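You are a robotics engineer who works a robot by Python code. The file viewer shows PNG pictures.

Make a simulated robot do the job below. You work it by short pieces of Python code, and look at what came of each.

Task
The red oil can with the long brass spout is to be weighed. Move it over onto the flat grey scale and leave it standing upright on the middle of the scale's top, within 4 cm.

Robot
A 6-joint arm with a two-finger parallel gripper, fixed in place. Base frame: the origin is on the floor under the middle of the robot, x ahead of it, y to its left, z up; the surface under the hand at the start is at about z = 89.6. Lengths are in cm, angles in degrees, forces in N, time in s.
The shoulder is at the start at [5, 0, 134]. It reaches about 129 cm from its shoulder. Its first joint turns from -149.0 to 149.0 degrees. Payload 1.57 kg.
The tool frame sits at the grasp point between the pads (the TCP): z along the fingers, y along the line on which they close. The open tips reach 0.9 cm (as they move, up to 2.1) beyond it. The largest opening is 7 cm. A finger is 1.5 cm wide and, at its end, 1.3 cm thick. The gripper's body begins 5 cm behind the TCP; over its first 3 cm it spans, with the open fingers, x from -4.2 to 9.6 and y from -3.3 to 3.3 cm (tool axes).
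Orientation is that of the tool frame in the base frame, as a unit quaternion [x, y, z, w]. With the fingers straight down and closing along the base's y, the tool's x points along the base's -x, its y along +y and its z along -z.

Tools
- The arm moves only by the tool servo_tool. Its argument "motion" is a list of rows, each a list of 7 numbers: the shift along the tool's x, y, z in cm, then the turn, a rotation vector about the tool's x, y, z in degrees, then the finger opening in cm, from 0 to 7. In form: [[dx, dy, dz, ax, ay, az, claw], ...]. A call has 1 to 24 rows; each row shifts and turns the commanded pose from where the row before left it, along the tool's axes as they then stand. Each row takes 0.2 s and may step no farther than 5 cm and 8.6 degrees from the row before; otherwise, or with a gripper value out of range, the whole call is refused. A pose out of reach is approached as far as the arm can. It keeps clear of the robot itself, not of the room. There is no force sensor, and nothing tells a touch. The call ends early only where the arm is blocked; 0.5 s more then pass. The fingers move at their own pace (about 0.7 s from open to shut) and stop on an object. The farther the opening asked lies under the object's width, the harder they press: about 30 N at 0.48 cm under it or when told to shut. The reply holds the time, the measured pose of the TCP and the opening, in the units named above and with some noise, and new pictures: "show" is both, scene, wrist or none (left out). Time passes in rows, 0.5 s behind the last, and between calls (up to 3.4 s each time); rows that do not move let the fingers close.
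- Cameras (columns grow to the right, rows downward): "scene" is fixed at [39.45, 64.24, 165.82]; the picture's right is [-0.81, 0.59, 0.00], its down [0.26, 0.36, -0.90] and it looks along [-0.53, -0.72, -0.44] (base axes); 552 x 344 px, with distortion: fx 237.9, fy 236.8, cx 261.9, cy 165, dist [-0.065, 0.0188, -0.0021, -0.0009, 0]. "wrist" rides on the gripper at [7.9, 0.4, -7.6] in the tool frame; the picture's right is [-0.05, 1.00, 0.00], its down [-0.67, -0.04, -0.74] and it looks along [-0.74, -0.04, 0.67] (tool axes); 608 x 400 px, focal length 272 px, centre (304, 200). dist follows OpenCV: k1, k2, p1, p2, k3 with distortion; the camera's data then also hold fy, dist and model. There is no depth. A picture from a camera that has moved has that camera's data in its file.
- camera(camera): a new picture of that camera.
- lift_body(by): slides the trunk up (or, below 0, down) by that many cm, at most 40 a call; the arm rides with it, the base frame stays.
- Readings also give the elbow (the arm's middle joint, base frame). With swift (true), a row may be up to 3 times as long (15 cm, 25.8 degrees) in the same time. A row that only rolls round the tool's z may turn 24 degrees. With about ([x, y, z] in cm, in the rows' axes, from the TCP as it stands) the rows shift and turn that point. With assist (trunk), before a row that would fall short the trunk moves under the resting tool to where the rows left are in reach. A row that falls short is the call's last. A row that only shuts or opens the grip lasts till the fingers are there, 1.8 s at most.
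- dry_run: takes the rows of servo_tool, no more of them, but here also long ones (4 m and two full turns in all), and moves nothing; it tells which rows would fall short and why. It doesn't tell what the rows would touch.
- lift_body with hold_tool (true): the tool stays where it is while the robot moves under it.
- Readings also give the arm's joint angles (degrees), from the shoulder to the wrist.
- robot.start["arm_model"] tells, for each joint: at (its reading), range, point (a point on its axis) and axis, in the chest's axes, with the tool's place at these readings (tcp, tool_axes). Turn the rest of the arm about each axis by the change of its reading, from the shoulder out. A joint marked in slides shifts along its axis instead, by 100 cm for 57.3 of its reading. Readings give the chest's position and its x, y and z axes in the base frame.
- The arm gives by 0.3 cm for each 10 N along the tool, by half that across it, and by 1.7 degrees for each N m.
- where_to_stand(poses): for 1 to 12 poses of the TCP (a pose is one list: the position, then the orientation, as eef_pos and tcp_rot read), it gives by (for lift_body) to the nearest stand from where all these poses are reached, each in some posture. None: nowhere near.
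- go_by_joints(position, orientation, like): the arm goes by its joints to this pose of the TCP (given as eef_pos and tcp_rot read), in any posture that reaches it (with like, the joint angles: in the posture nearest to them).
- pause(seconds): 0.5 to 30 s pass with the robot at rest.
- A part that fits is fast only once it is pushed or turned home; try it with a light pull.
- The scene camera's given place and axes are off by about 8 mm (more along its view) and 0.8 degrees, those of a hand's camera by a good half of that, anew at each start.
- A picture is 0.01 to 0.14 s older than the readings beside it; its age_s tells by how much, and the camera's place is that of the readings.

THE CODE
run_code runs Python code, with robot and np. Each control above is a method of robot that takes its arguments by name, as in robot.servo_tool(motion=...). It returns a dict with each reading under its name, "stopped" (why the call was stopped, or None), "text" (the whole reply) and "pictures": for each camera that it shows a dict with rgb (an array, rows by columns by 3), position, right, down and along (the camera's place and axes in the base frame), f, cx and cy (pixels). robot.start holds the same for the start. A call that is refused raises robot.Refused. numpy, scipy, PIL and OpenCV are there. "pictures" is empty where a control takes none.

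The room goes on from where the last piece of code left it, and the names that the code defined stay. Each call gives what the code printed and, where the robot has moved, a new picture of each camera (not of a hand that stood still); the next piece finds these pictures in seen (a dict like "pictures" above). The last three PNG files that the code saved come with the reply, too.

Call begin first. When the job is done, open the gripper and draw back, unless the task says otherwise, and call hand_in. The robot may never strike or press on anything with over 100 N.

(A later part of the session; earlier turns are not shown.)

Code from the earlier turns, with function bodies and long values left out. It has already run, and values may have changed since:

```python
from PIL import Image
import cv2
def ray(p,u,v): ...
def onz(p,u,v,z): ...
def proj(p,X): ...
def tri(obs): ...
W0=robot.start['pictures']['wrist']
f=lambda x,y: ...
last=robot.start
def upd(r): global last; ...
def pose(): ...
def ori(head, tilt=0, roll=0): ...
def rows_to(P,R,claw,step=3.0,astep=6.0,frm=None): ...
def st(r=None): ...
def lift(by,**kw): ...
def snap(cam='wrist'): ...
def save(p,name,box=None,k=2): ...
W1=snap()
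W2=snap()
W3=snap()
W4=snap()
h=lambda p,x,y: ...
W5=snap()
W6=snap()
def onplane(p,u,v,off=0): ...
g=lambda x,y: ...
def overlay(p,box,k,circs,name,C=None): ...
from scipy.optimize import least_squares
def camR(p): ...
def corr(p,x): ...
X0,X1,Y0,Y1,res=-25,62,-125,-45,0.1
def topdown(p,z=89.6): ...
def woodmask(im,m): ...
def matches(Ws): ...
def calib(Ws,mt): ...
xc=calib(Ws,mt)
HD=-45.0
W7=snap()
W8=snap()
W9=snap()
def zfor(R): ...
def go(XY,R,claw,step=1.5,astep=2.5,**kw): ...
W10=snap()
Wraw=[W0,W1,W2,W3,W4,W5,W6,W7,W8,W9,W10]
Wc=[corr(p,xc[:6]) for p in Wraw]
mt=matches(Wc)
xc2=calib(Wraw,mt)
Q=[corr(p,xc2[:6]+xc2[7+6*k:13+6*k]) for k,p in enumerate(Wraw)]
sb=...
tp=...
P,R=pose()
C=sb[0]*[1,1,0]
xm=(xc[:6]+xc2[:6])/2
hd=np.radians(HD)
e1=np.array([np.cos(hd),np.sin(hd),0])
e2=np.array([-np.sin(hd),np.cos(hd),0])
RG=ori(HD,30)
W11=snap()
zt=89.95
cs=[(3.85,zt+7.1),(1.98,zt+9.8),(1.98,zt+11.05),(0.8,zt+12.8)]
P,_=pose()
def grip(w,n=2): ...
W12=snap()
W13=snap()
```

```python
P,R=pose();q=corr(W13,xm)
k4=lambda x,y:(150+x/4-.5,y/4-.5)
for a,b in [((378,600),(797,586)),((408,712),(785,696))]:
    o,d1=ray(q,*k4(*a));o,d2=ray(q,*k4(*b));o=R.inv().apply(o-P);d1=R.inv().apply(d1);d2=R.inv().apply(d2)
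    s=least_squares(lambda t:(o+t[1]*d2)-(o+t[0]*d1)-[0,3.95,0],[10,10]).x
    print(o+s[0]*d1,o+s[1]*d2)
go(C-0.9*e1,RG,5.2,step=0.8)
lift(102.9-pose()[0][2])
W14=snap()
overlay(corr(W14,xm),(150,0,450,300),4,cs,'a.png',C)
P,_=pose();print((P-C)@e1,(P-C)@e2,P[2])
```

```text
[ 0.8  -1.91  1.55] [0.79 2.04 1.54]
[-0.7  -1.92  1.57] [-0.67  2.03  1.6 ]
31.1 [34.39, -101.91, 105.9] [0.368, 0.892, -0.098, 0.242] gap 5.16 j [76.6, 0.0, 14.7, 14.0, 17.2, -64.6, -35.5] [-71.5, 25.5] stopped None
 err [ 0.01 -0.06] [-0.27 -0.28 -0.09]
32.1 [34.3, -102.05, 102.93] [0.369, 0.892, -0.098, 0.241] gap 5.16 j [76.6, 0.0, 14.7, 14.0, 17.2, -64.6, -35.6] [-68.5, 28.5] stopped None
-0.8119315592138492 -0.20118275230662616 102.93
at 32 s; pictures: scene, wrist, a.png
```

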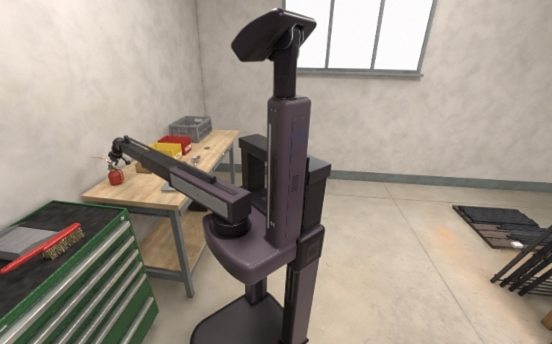

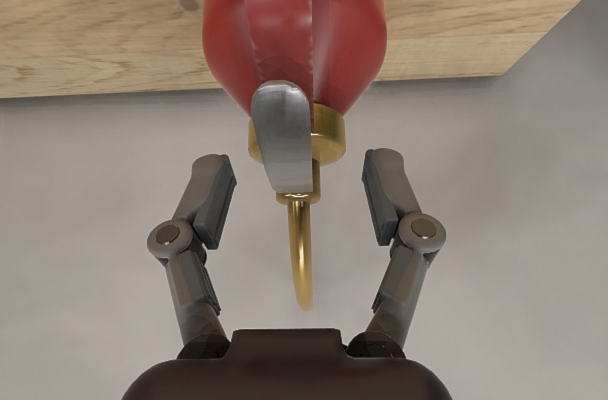

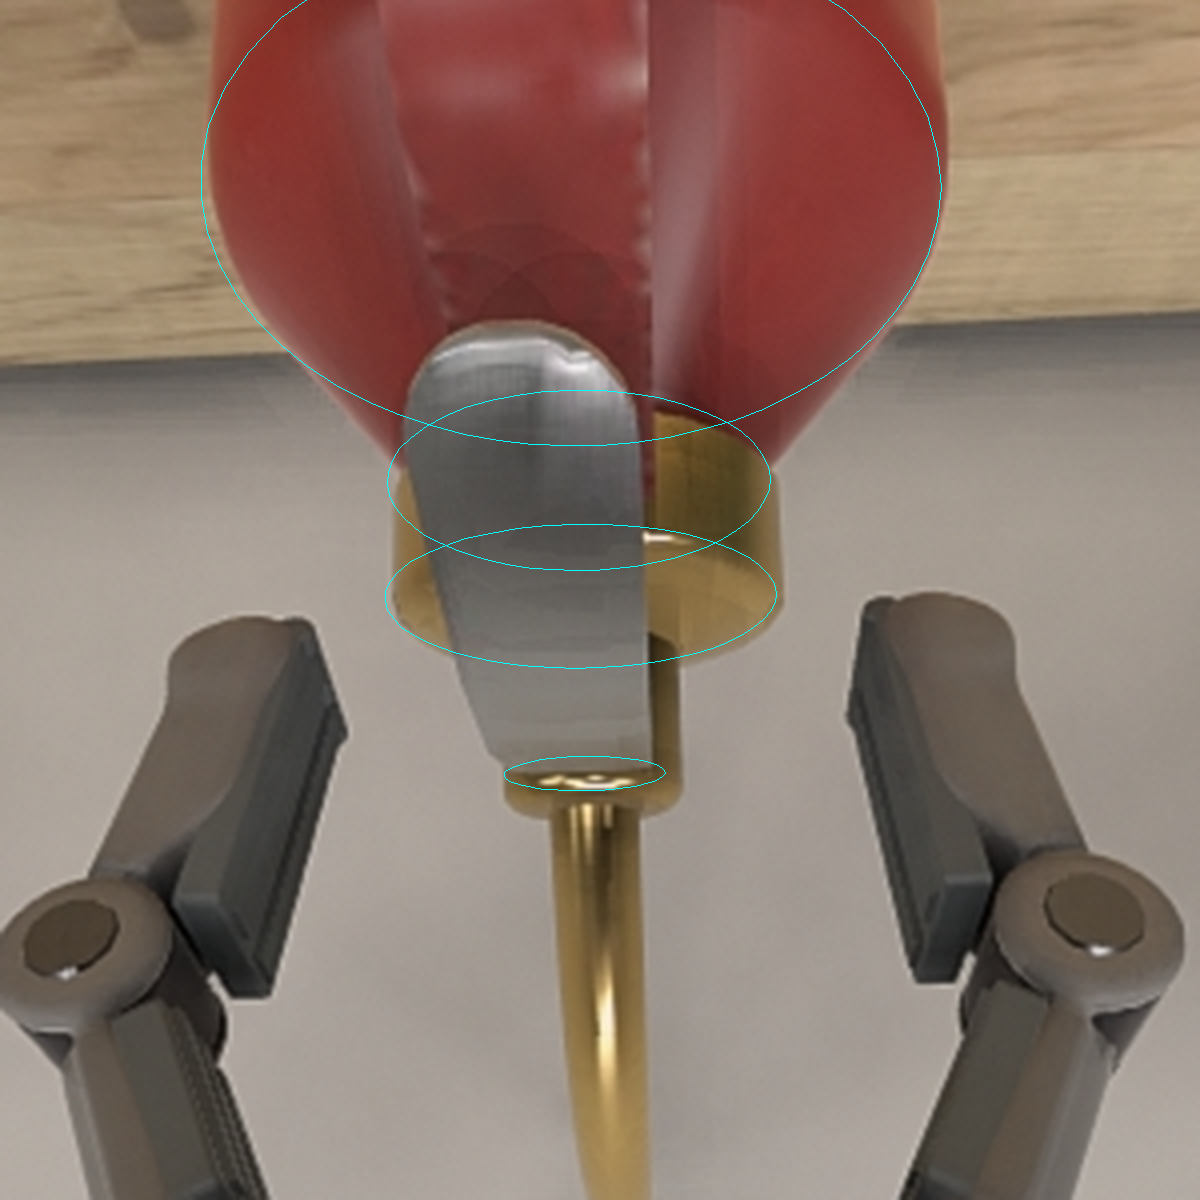

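```python
lift(101.45-pose()[0][2])
go(C-0.35*e1+0.02*e2,RG,5.2,step=0.4)
W15=snap()
overlay(corr(W15,xm),(150,0,450,300),4,cs,'a.png',C)
P,_=pose();print((P-C)@e1,(P-C)@e2,P[2])
```

```text
32.9 [34.32, -101.94, 101.5] [0.369, 0.892, -0.098, 0.241] gap 5.16 j [76.6, 0.0, 14.7, 14.0, 17.1, -64.6, -35.5] [-67.0, 30.0] stopped None
33.9 [34.84, -102.12, 101.29] [0.373, 0.891, -0.102, 0.239] gap 5.16 j [76.3, 0.0, 14.8, 14.1, 16.3, -64.4, -34.7] [-67.0, 30.0] stopped None
 err [0.06 0.1 ] [ 0.41 -0.11  0.32]
-0.38059642269004546 0.13115743485105033 101.29
at 34 s; pictures: scene, wrist, a.png
```

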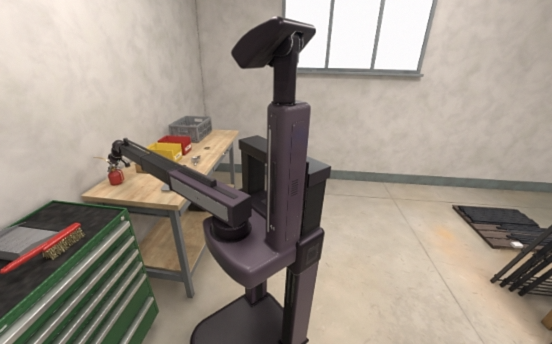

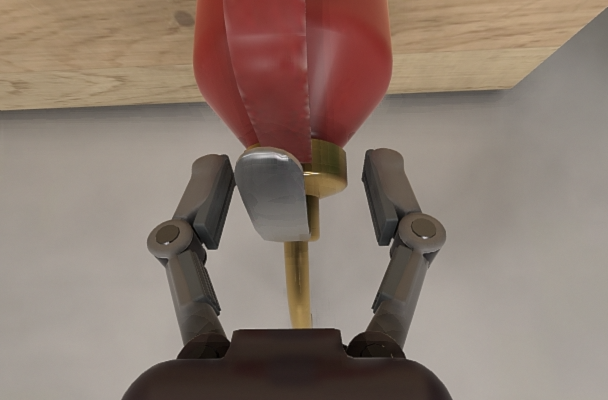

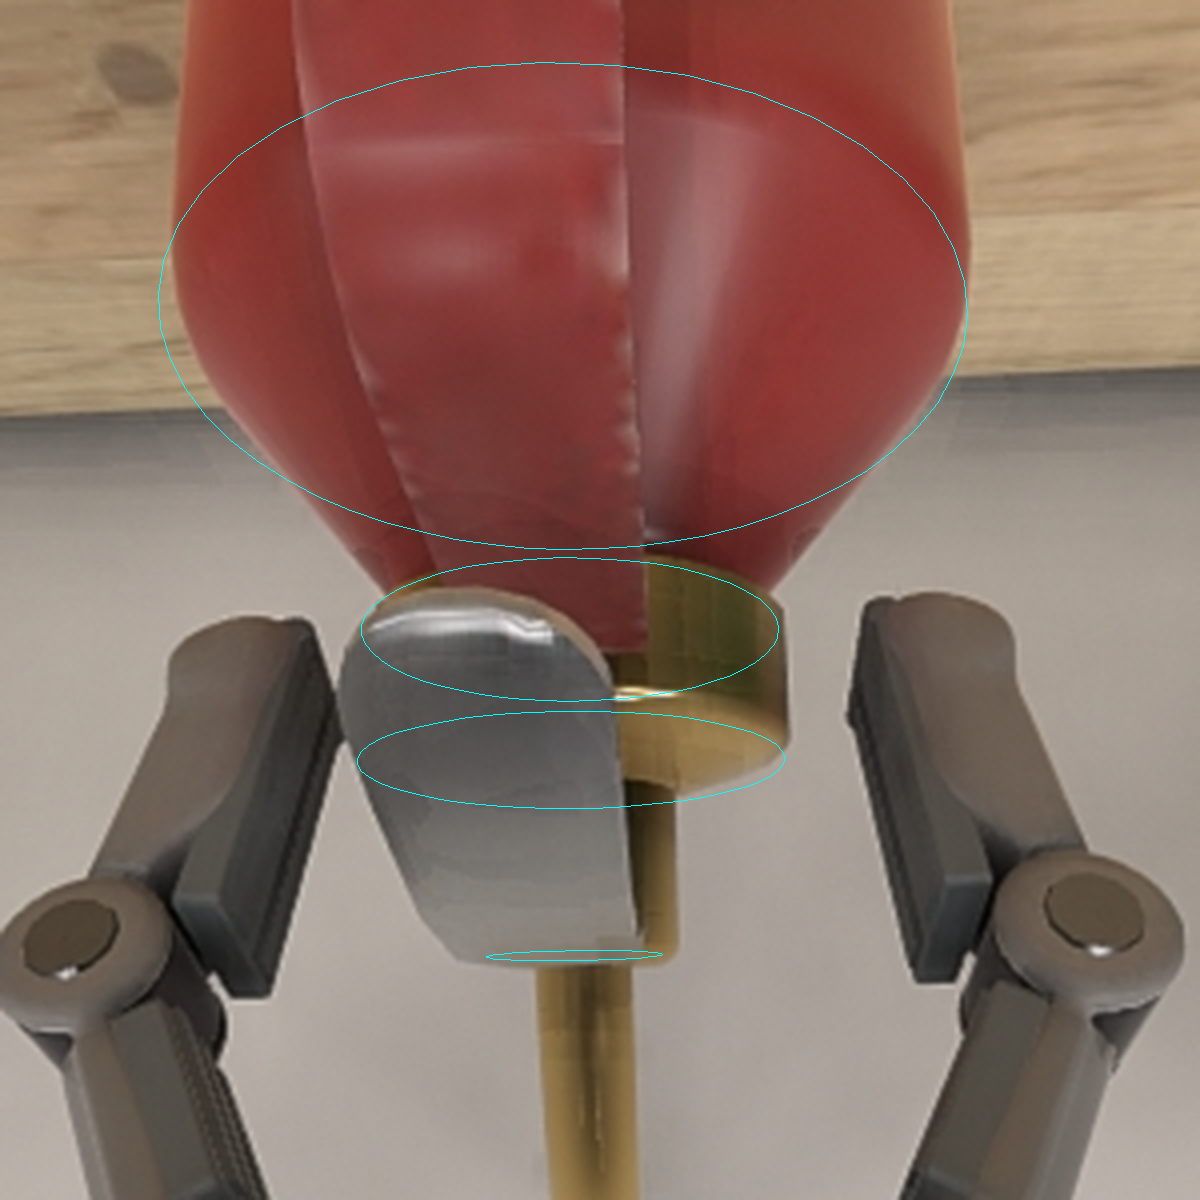

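```python
grip(4.3);grip(3.0,3)
W16=snap();save(W16,'a.png',(150,0,450,300),4)
Pg,Rg=pose();print((Pg-C)@e1,(Pg-C)@e2,Pg[2])
if 3.5<last['finger_gap']<4.2:
    lift(1.5)
    W17=snap();save(W17,'b.png',(150,0,450,300),4)
```

```text
34.7 [34.84, -102.11, 101.27] [0.373, 0.891, -0.102, 0.238] gap 4.29 j [76.3, 0.0, 14.8, 14.1, 16.3, -64.4, -34.6] [-67.0, 30.0] stopped None
35.9 [34.67, -102.28, 101.37] [0.373, 0.891, -0.103, 0.238] gap 4.0 j [76.3, 0.0, 14.8, 14.1, 16.2, -64.4, -34.7] [-67.0, 30.0] stopped None
-0.38766749050191457 -0.10218780294050914 101.37
36.7 [34.78, -102.17, 102.74] [0.373, 0.891, -0.102, 0.237] gap 4.0 j [76.3, 0.0, 14.8, 14.1, 16.3, -64.5, -34.6] [-68.5, 28.5] stopped None
at 37 s; pictures: scene, wrist, a.png, b.png
```

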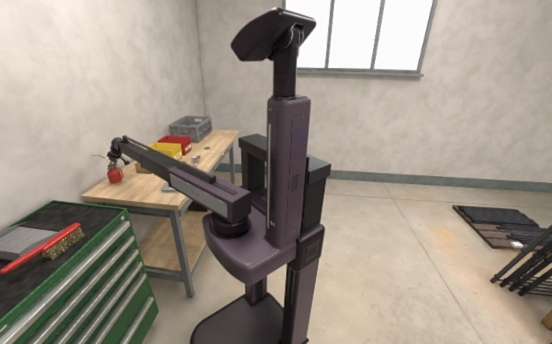

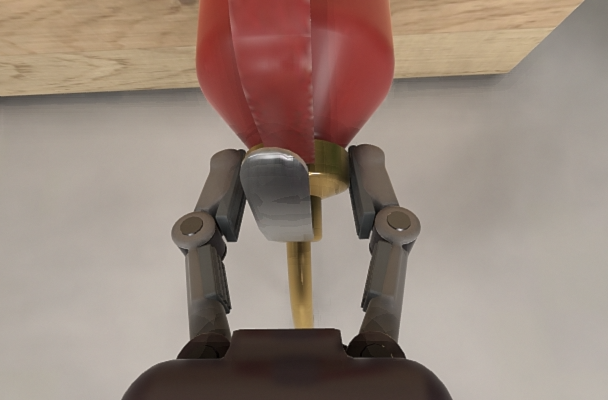

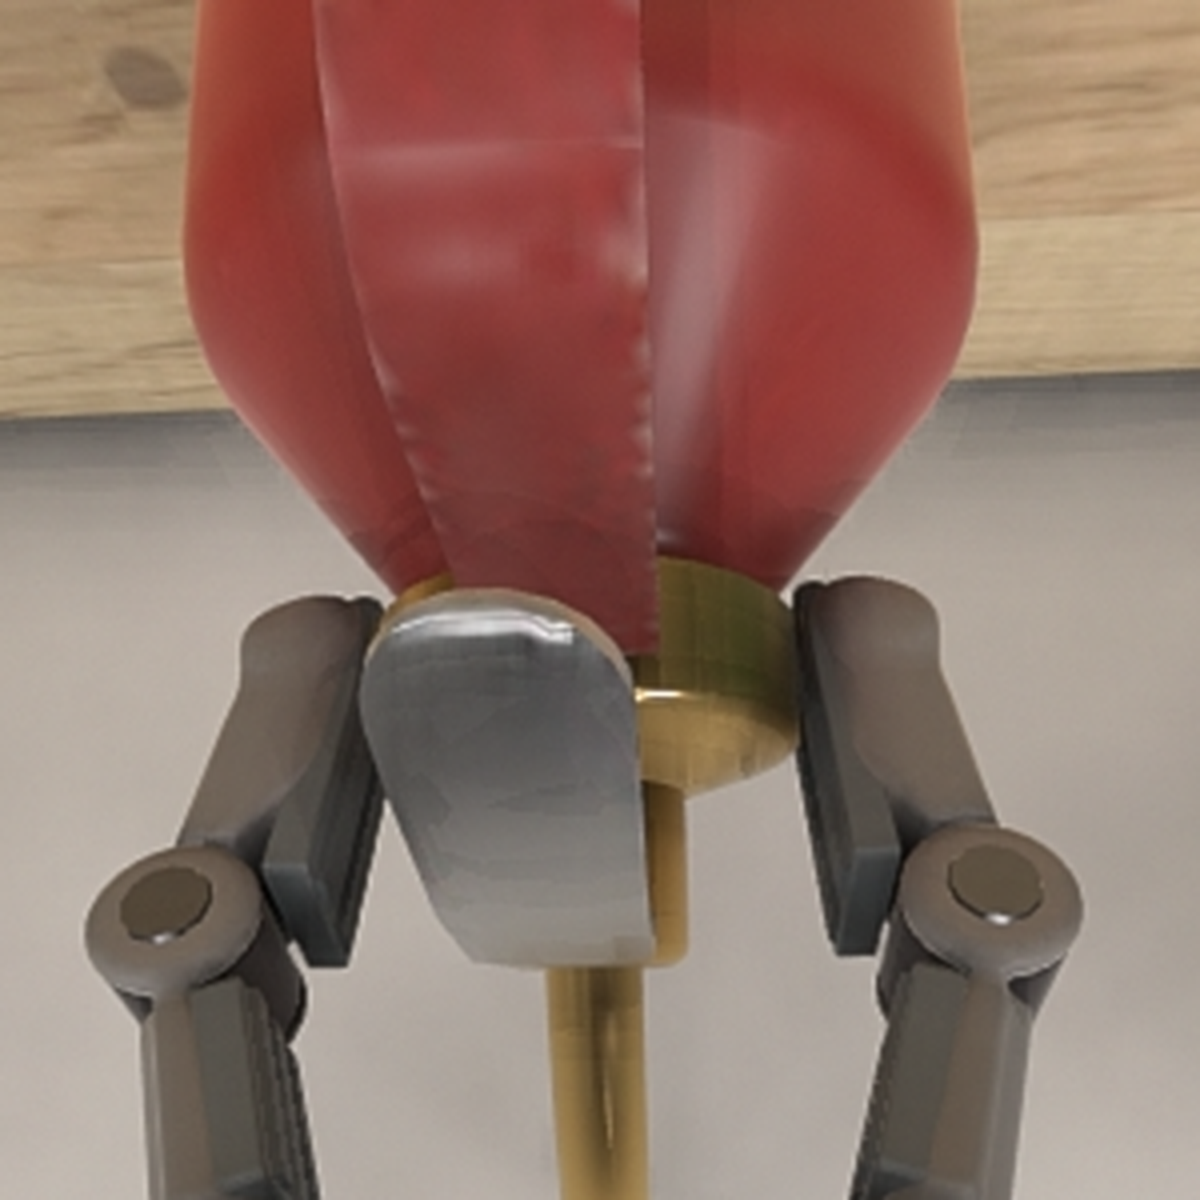

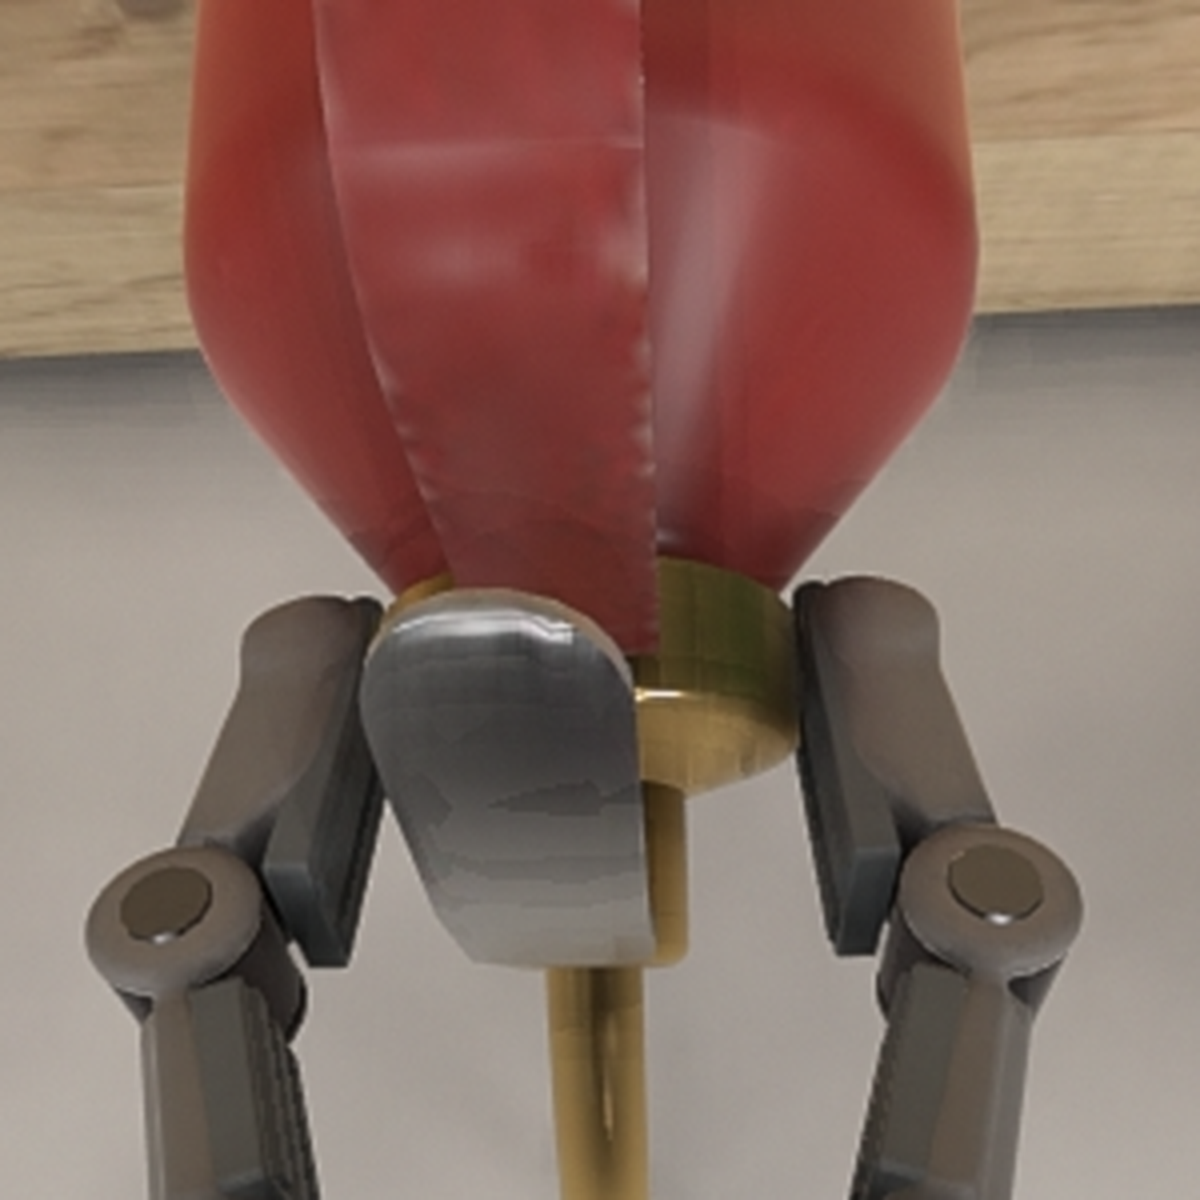

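```python
print('table',xc2[6])
print('dot',tri([h(Q[1],314,104),h(Q[2],624,346),h(Q[6],102,189)]))
print('logo',tri([h(Q[1],181,152),h(Q[2],557,407),h(Q[6],146,304)]))
t2,_=topdown(Q[2],92.07);t6,_=topdown(Q[6],92.07)
Image.fromarray(t2).save('a.png')
sub=t2[100:550,50:500];hsv=cv2.cvtColor(sub,cv2.COLOR_RGB2HSV)
m=(hsv[...,1]<25).astype(np.uint8);m=cv2.morphologyEx(m,cv2.MORPH_OPEN,np.ones((9,9)))
n,lab=cv2.connectedComponents(m);l=lab[int((Y1+75)/res)-100,int((2-X0)/res)-50]
cn=max(cv2.findContours((lab==l).astype(np.uint8),cv2.RETR_EXTERNAL,cv2.CHAIN_APPROX_NONE)[0],key=len)
rect=cv2.minAreaRect(cn);print(rect)
SC=np.array([X0+(rect[0][0]+50)*res,Y1-(rect[0][1]+100)*res]);print(SC)
v=sub.copy();cv2.polylines(v,[cv2.boxPoints(rect).astype(np.int32)],True,(0,255,255),1);cv2.circle(v,tuple(int(a) for a in rect[0]),38,(255,0,0),1)
Image.fromarray(v).resize((900,900)).save('b.png')
```

```text
table 90.22085617670604
dot (array([  5.7 , -78.42,  92.07]), [0.06, 0.04, 0.03])
logo (array([ -2.61, -85.13,  92.09]), [0.1, 0.07, 0.03])
((211.53106689453125, 212.78688049316406), (166.39585876464844, 216.9171142578125), 37.34934997558594)
[  1.15 -76.28]
at 37 s; pictures: a.png, b.png
```

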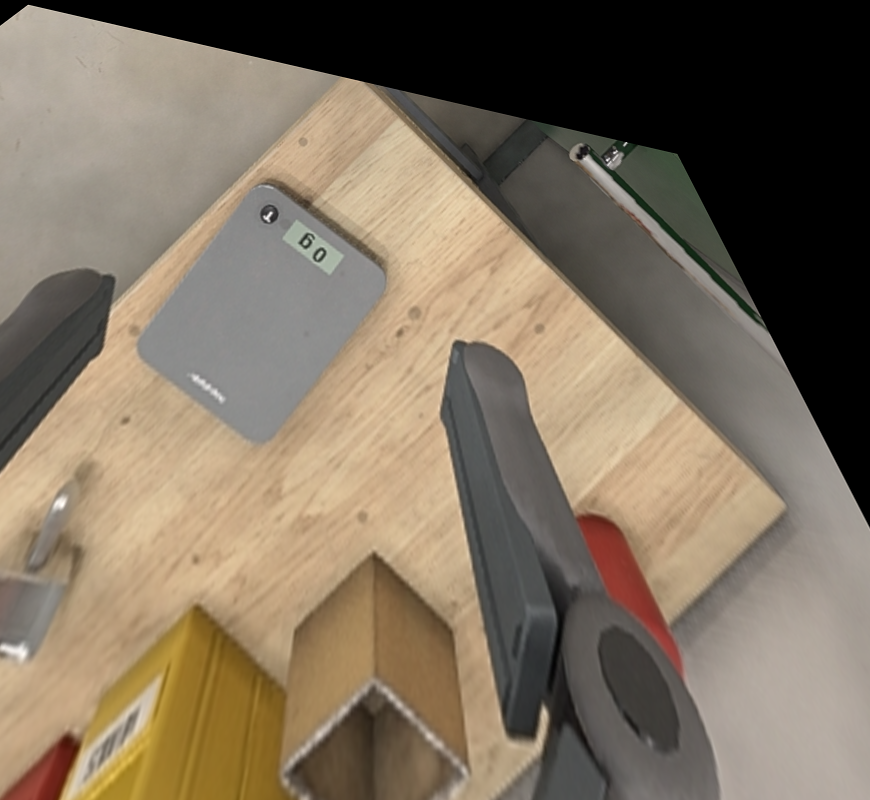

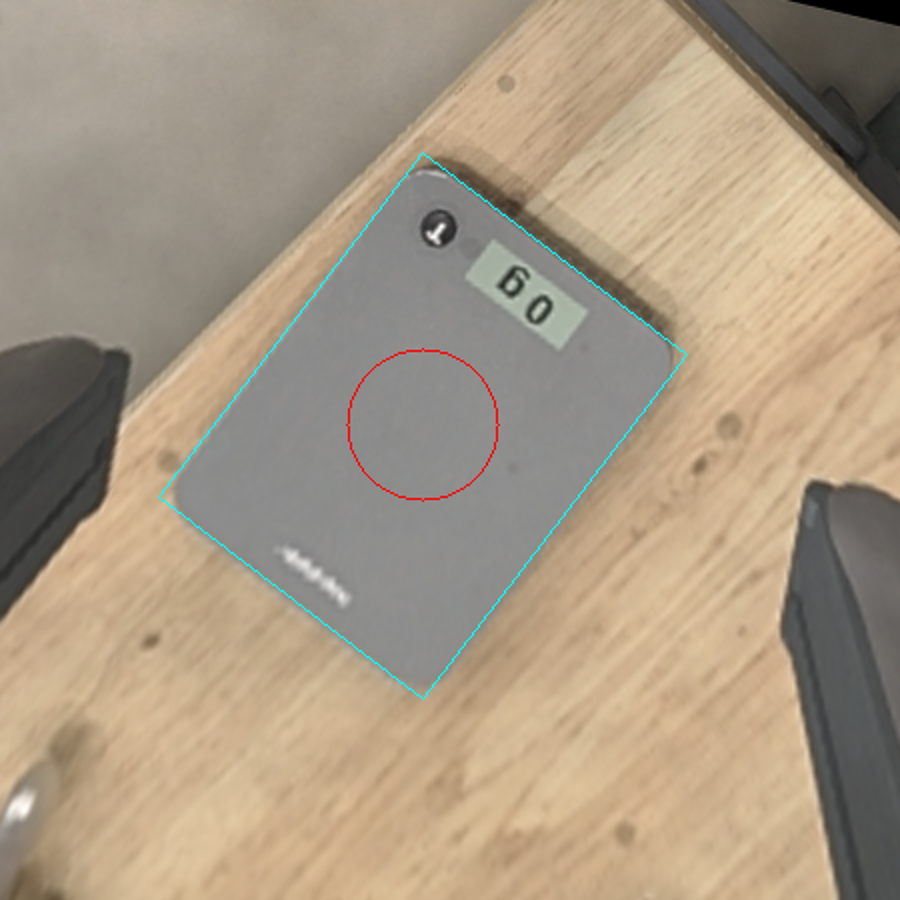

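```python
go(pose()[0]-3*e1,RG,3.0,step=0.75)
lift(7)
TG=SC-0.38*e1[:2]
print(robot.dry_run(motion=rows_to([*TG,pose()[0][2]],RG,3.0,step=3))['text'])
go(TG,RG,3.0,step=1.2)
W18=snap();save(W18,'a.png')
save(snap('scene'),'b.png',(90,110,230,220),7)
```

```text
38.0 [32.69, -100.08, 102.81] [0.369, 0.893, -0.101, 0.238] gap 4.0 j [77.2, 0.0, 14.0, 13.3, 17.0, -64.8, -36.2] [-68.5, 28.5] stopped None
 err [ 0.03 -0.03] [ 0.22  0.04 -0.16]
39.4 [32.76, -100.08, 109.98] [0.369, 0.893, -0.101, 0.238] gap 2.98 j [77.2, 0.0, 14.1, 13.3, 16.9, -64.9, -36.1] [-75.5, 21.5] stopped None
every row is in reach
47.5 [0.85, -75.97, 109.91] [0.369, 0.893, -0.098, 0.24] gap 2.98 j [98.8, 0.0, 6.7, 6.1, 25.1, -72.9, -57.6] [-75.5, 21.5] stopped None
 err [-0.03  0.04] [-0.17 -0.04 -0.05]
at 47 s; pictures: scene, wrist, a.png, b.png
```

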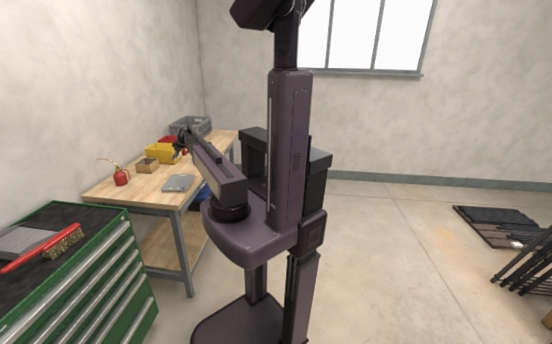

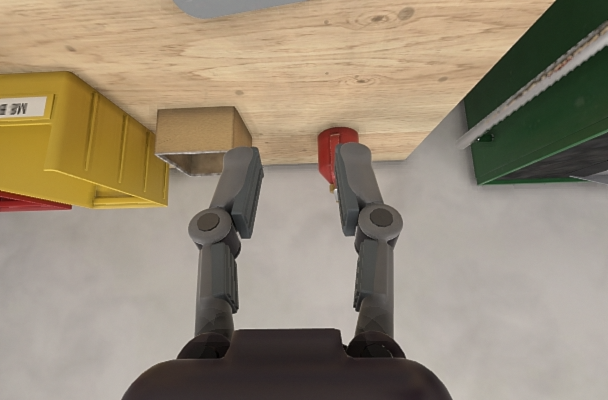

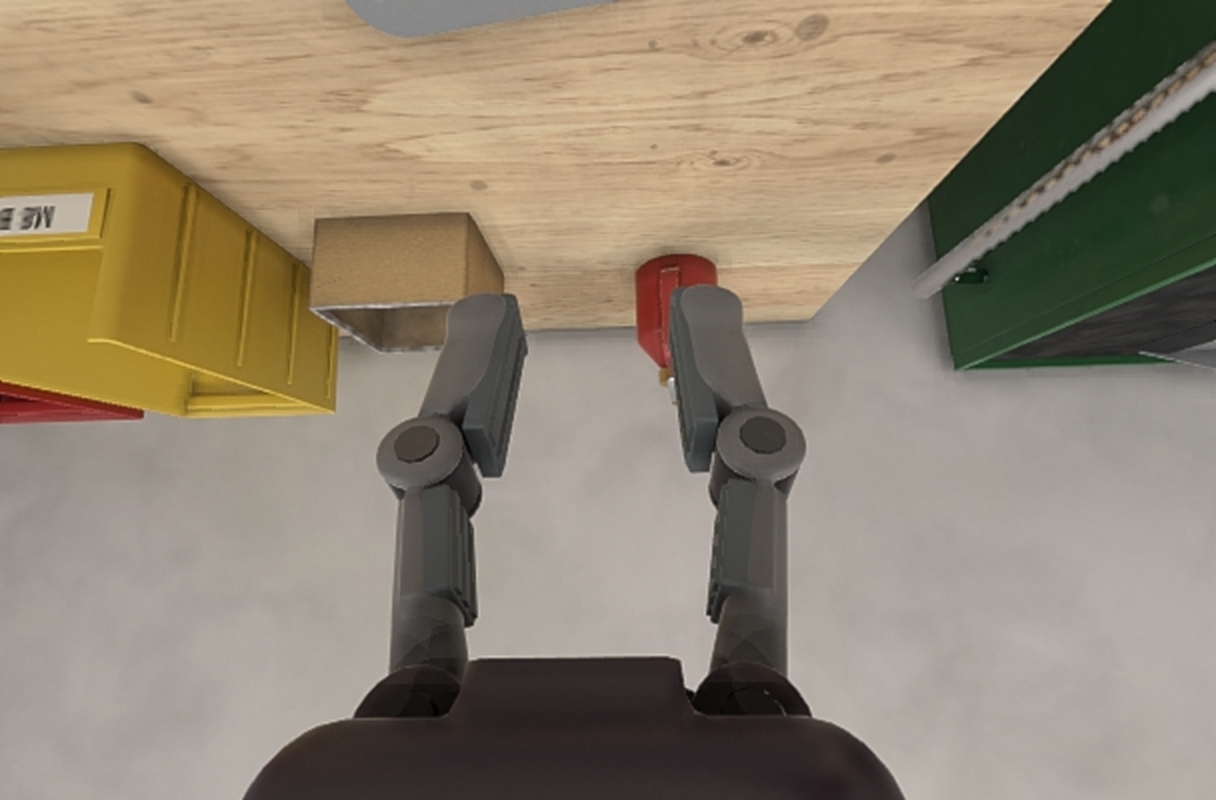

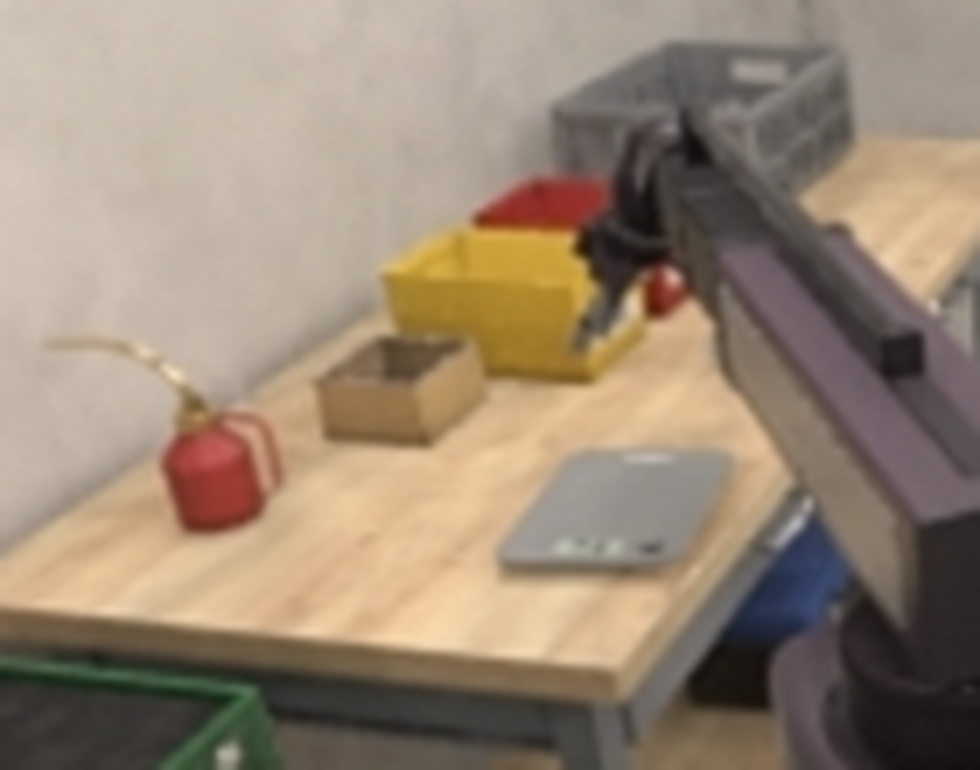

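```python
grip(7)
lift(6)
go([14,-76],ori(-55,12),7)
V1=snap();save(V1,'a.png')
go([36,-84],ori(-105,0),7)
V2=snap();save(V2,'b.png')
```

```text
48.6 [0.81, -75.97, 109.9] [0.369, 0.893, -0.098, 0.24] gap 6.96 j [98.8, 0.0, 6.7, 6.1, 25.0, -72.9, -57.6] [-75.5, 21.5] stopped None
49.8 [0.64, -76.15, 115.89] [0.369, 0.893, -0.098, 0.24] gap 6.96 j [98.9, 0.0, 6.7, 6.1, 25.1, -72.9, -57.6] [-81.5, 15.5] stopped None
52.2 [14.14, -75.99, 113.88] [0.459, 0.883, -0.045, 0.092] gap 6.96 j [84.6, 0.0, 7.5, 6.9, 6.1, -79.9, -30.1] [-81.5, 15.5] stopped None
 err [0.14 0.01] [-0.3   0.25 -0.04]
56.7 [36.09, -83.79, 113.44] [0.794, 0.607, -0.004, 0.001] gap 6.96 j [69.6, 0.0, 12.1, 11.6, -0.5, -89.7, 35.6] [-81.5, 15.5] stopped None
 err [0.09 0.21] [ 0.19 -0.43  0.21]
at 57 s; pictures: scene, wrist, a.png, b.png
```

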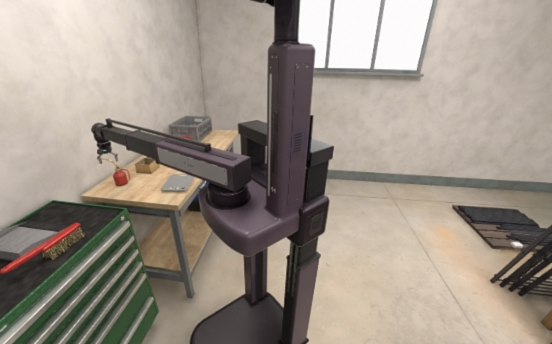

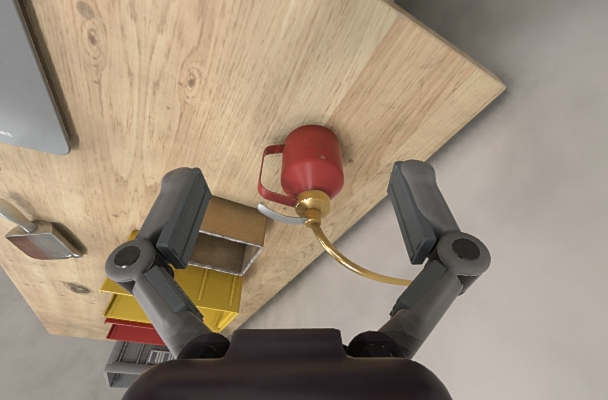

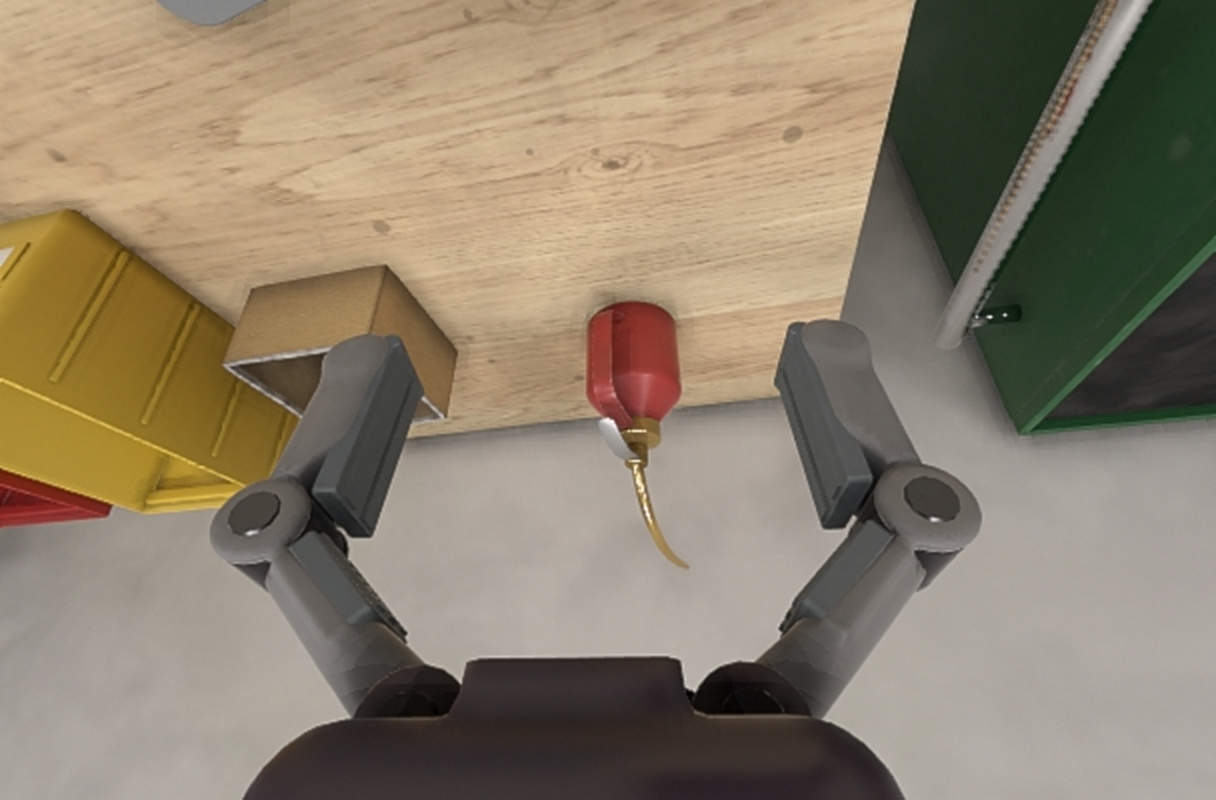

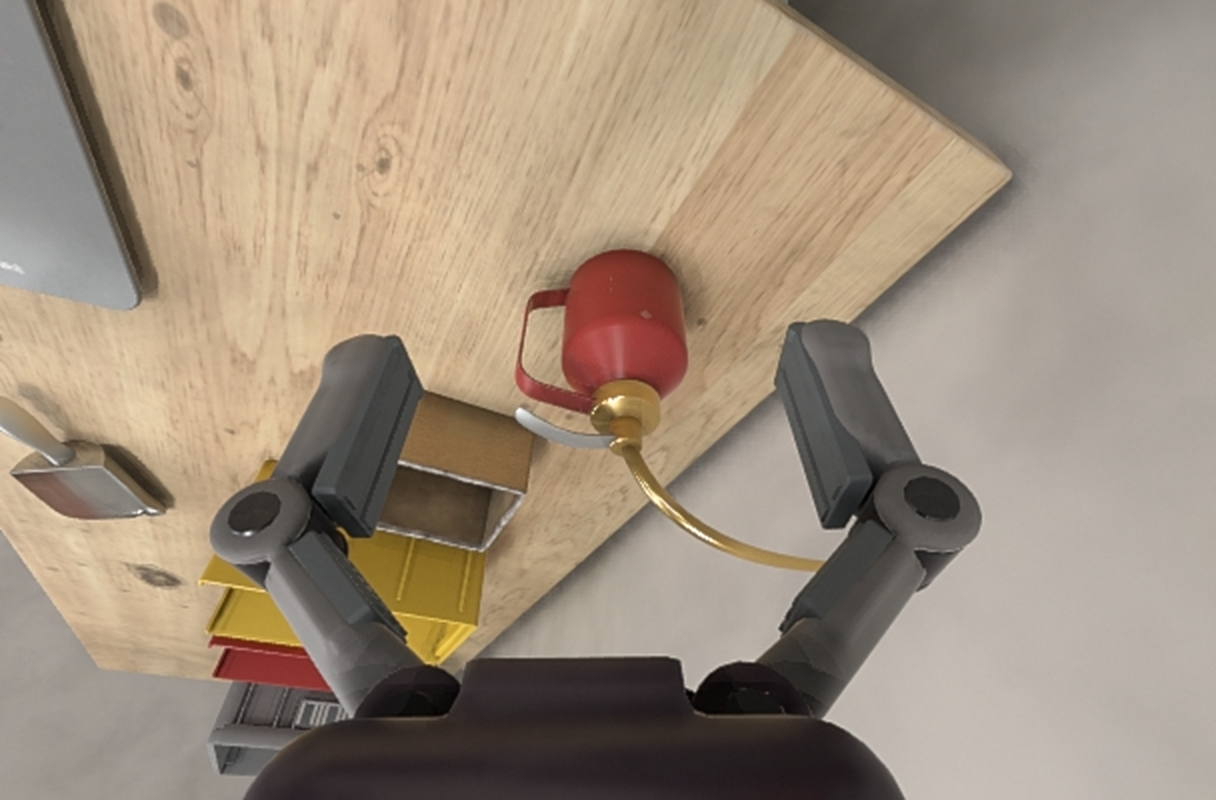

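```python
v1,v2=corr(V1,xm),corr(V2,xm)
sb2=tri([h(v1,637,460),h(v2,625,446)]);print(sb2)
C2=sb2[0]*[1,1,0]
t=onz(v1,688/2-.25,568/2-.25,sb2[0][2]+5.31);print(t,np.linalg.norm((t-C2)[:2]),np.degrees(np.arctan2(*(t-C2)[[1,0]])))
print('lever',tri([h(v1,604,419),h(v2,519,409)]))
save(V2,'a.png',(250,115,360,245),8)
overlay(v2,(250,115,360,245),8,cs,'b.png',C2)
overlay(v1,(280,140,360,250),8,cs,'c.png',C2)
```

```text
(array([ 32.23, -99.7 , 102.57]), [0.12, 0.12])
[  43.03 -107.31  107.88] 13.20926639391926 -35.17149581422978
lever (array([ 27.37, -96.45, 101.6 ]), [0.08, 0.08])
at 57 s; pictures: a.png, b.png, c.png
```

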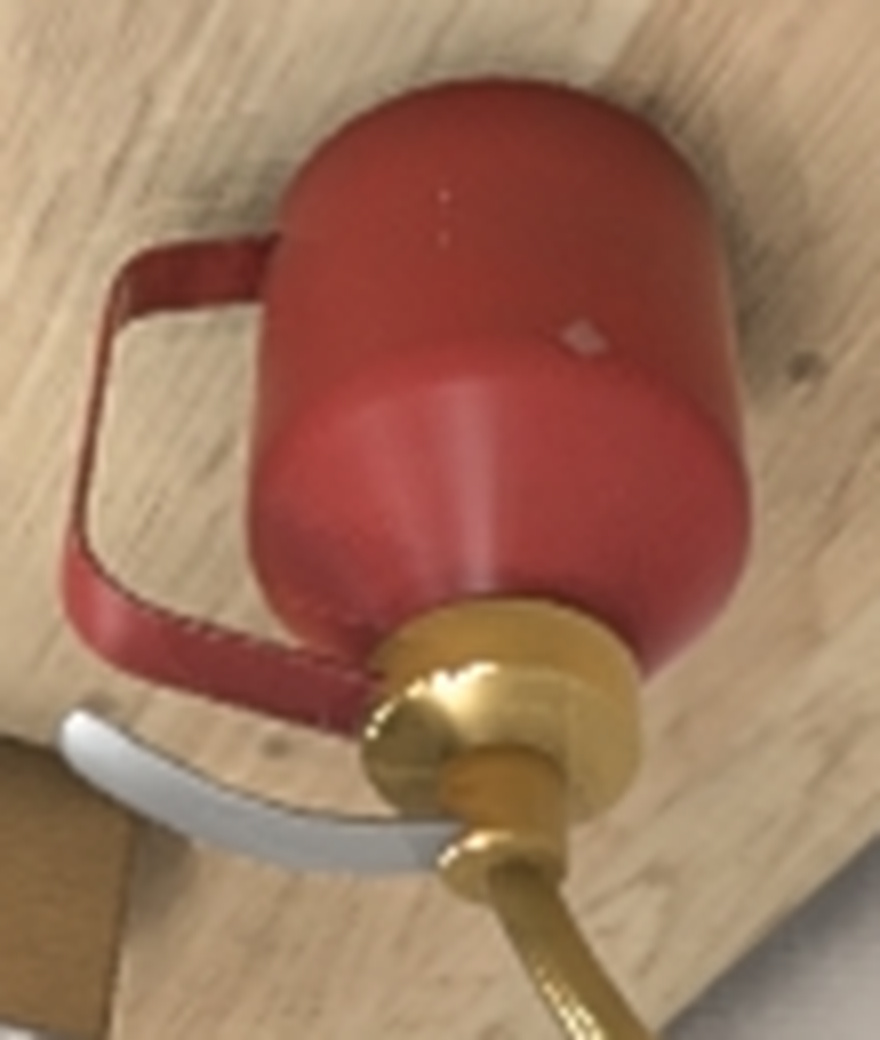

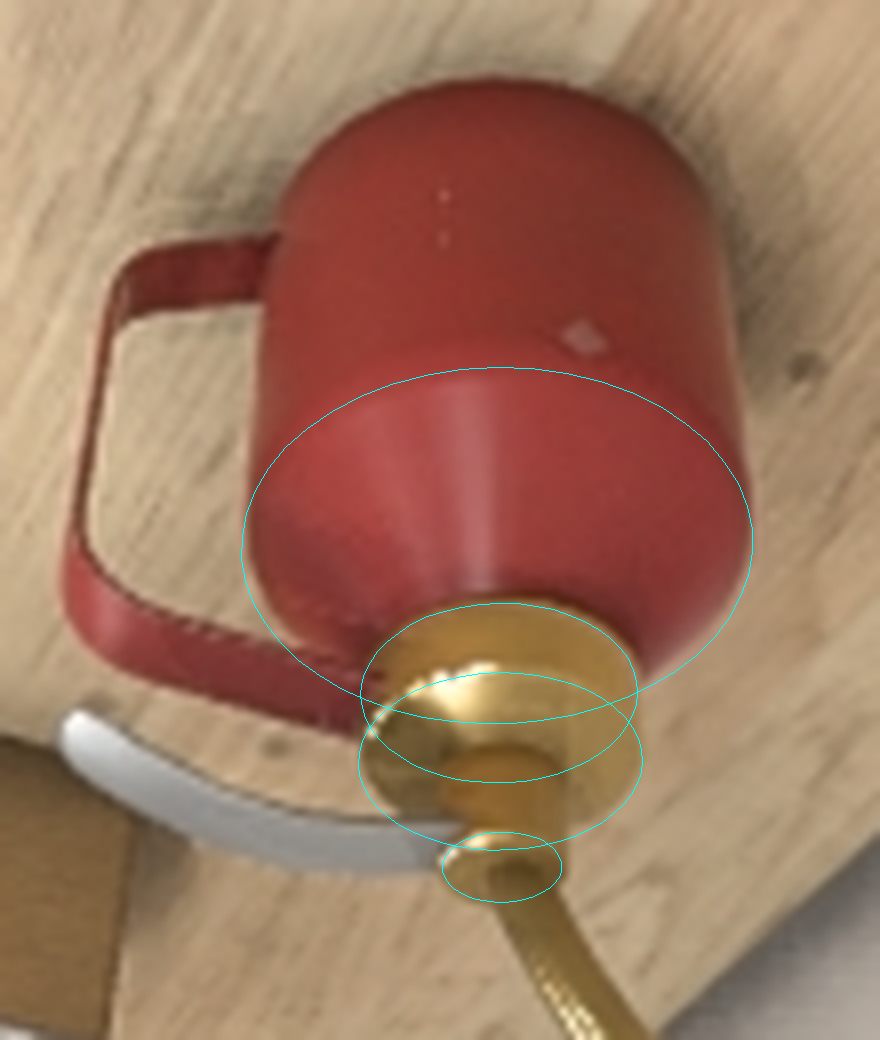

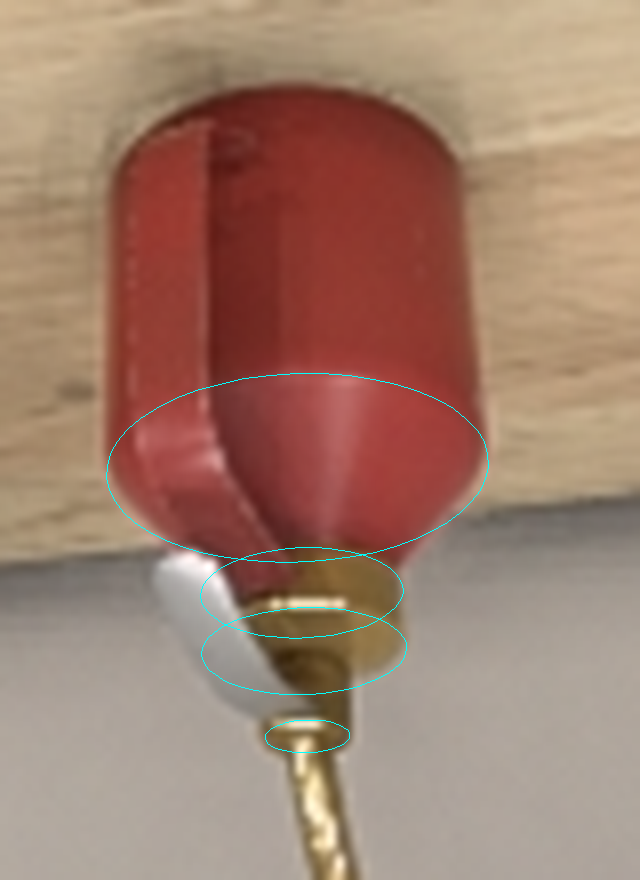

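```python
HD=-34.8;C=C2
hd=np.radians(HD);e1=np.array([np.cos(hd),np.sin(hd),0]);e2=np.array([-np.sin(hd),np.cos(hd),0])
RG=ori(HD,30)
go(C-10*e1,RG,7)
lift(106-pose()[0][2])
V3=snap()
go(C-2.0*e1,RG,5.4)
V4=snap()
overlay(corr(V3,xm),(150,0,450,300),4,cs,'a.png',C)
overlay(corr(V4,xm),(150,0,450,300),4,cs,'b.png',C)
P,_=pose();print((P-C)@e1,(P-C)@e2,P[2])
```

```text
63.7 [24.08, -94.04, 115.94] [0.288, 0.922, -0.078, 0.247] gap 6.96 j [82.7, 0.0, 12.1, 11.6, 23.1, -70.4, -52.0] [-81.5, 15.5] stopped None
 err [ 0.06 -0.05] [ 0.04 -0.02 -0.12]
65.4 [24.11, -94.05, 105.95] [0.289, 0.922, -0.078, 0.247] gap 6.96 j [82.7, 0.0, 12.1, 11.6, 23.1, -70.3, -52.0] [-71.6, 25.4] stopped None
67.0 [30.43, -98.54, 105.92] [0.289, 0.922, -0.078, 0.246] gap 5.36 j [79.1, 0.0, 13.7, 13.1, 21.8, -69.0, -48.4] [-71.6, 25.4] stopped None
 err [-0.16  0.02] [ 0.1   0.09 -0.02]
-2.1395182521562828 -0.0760470066031224 105.92
at 67 s; pictures: scene, wrist, a.png, b.png
```

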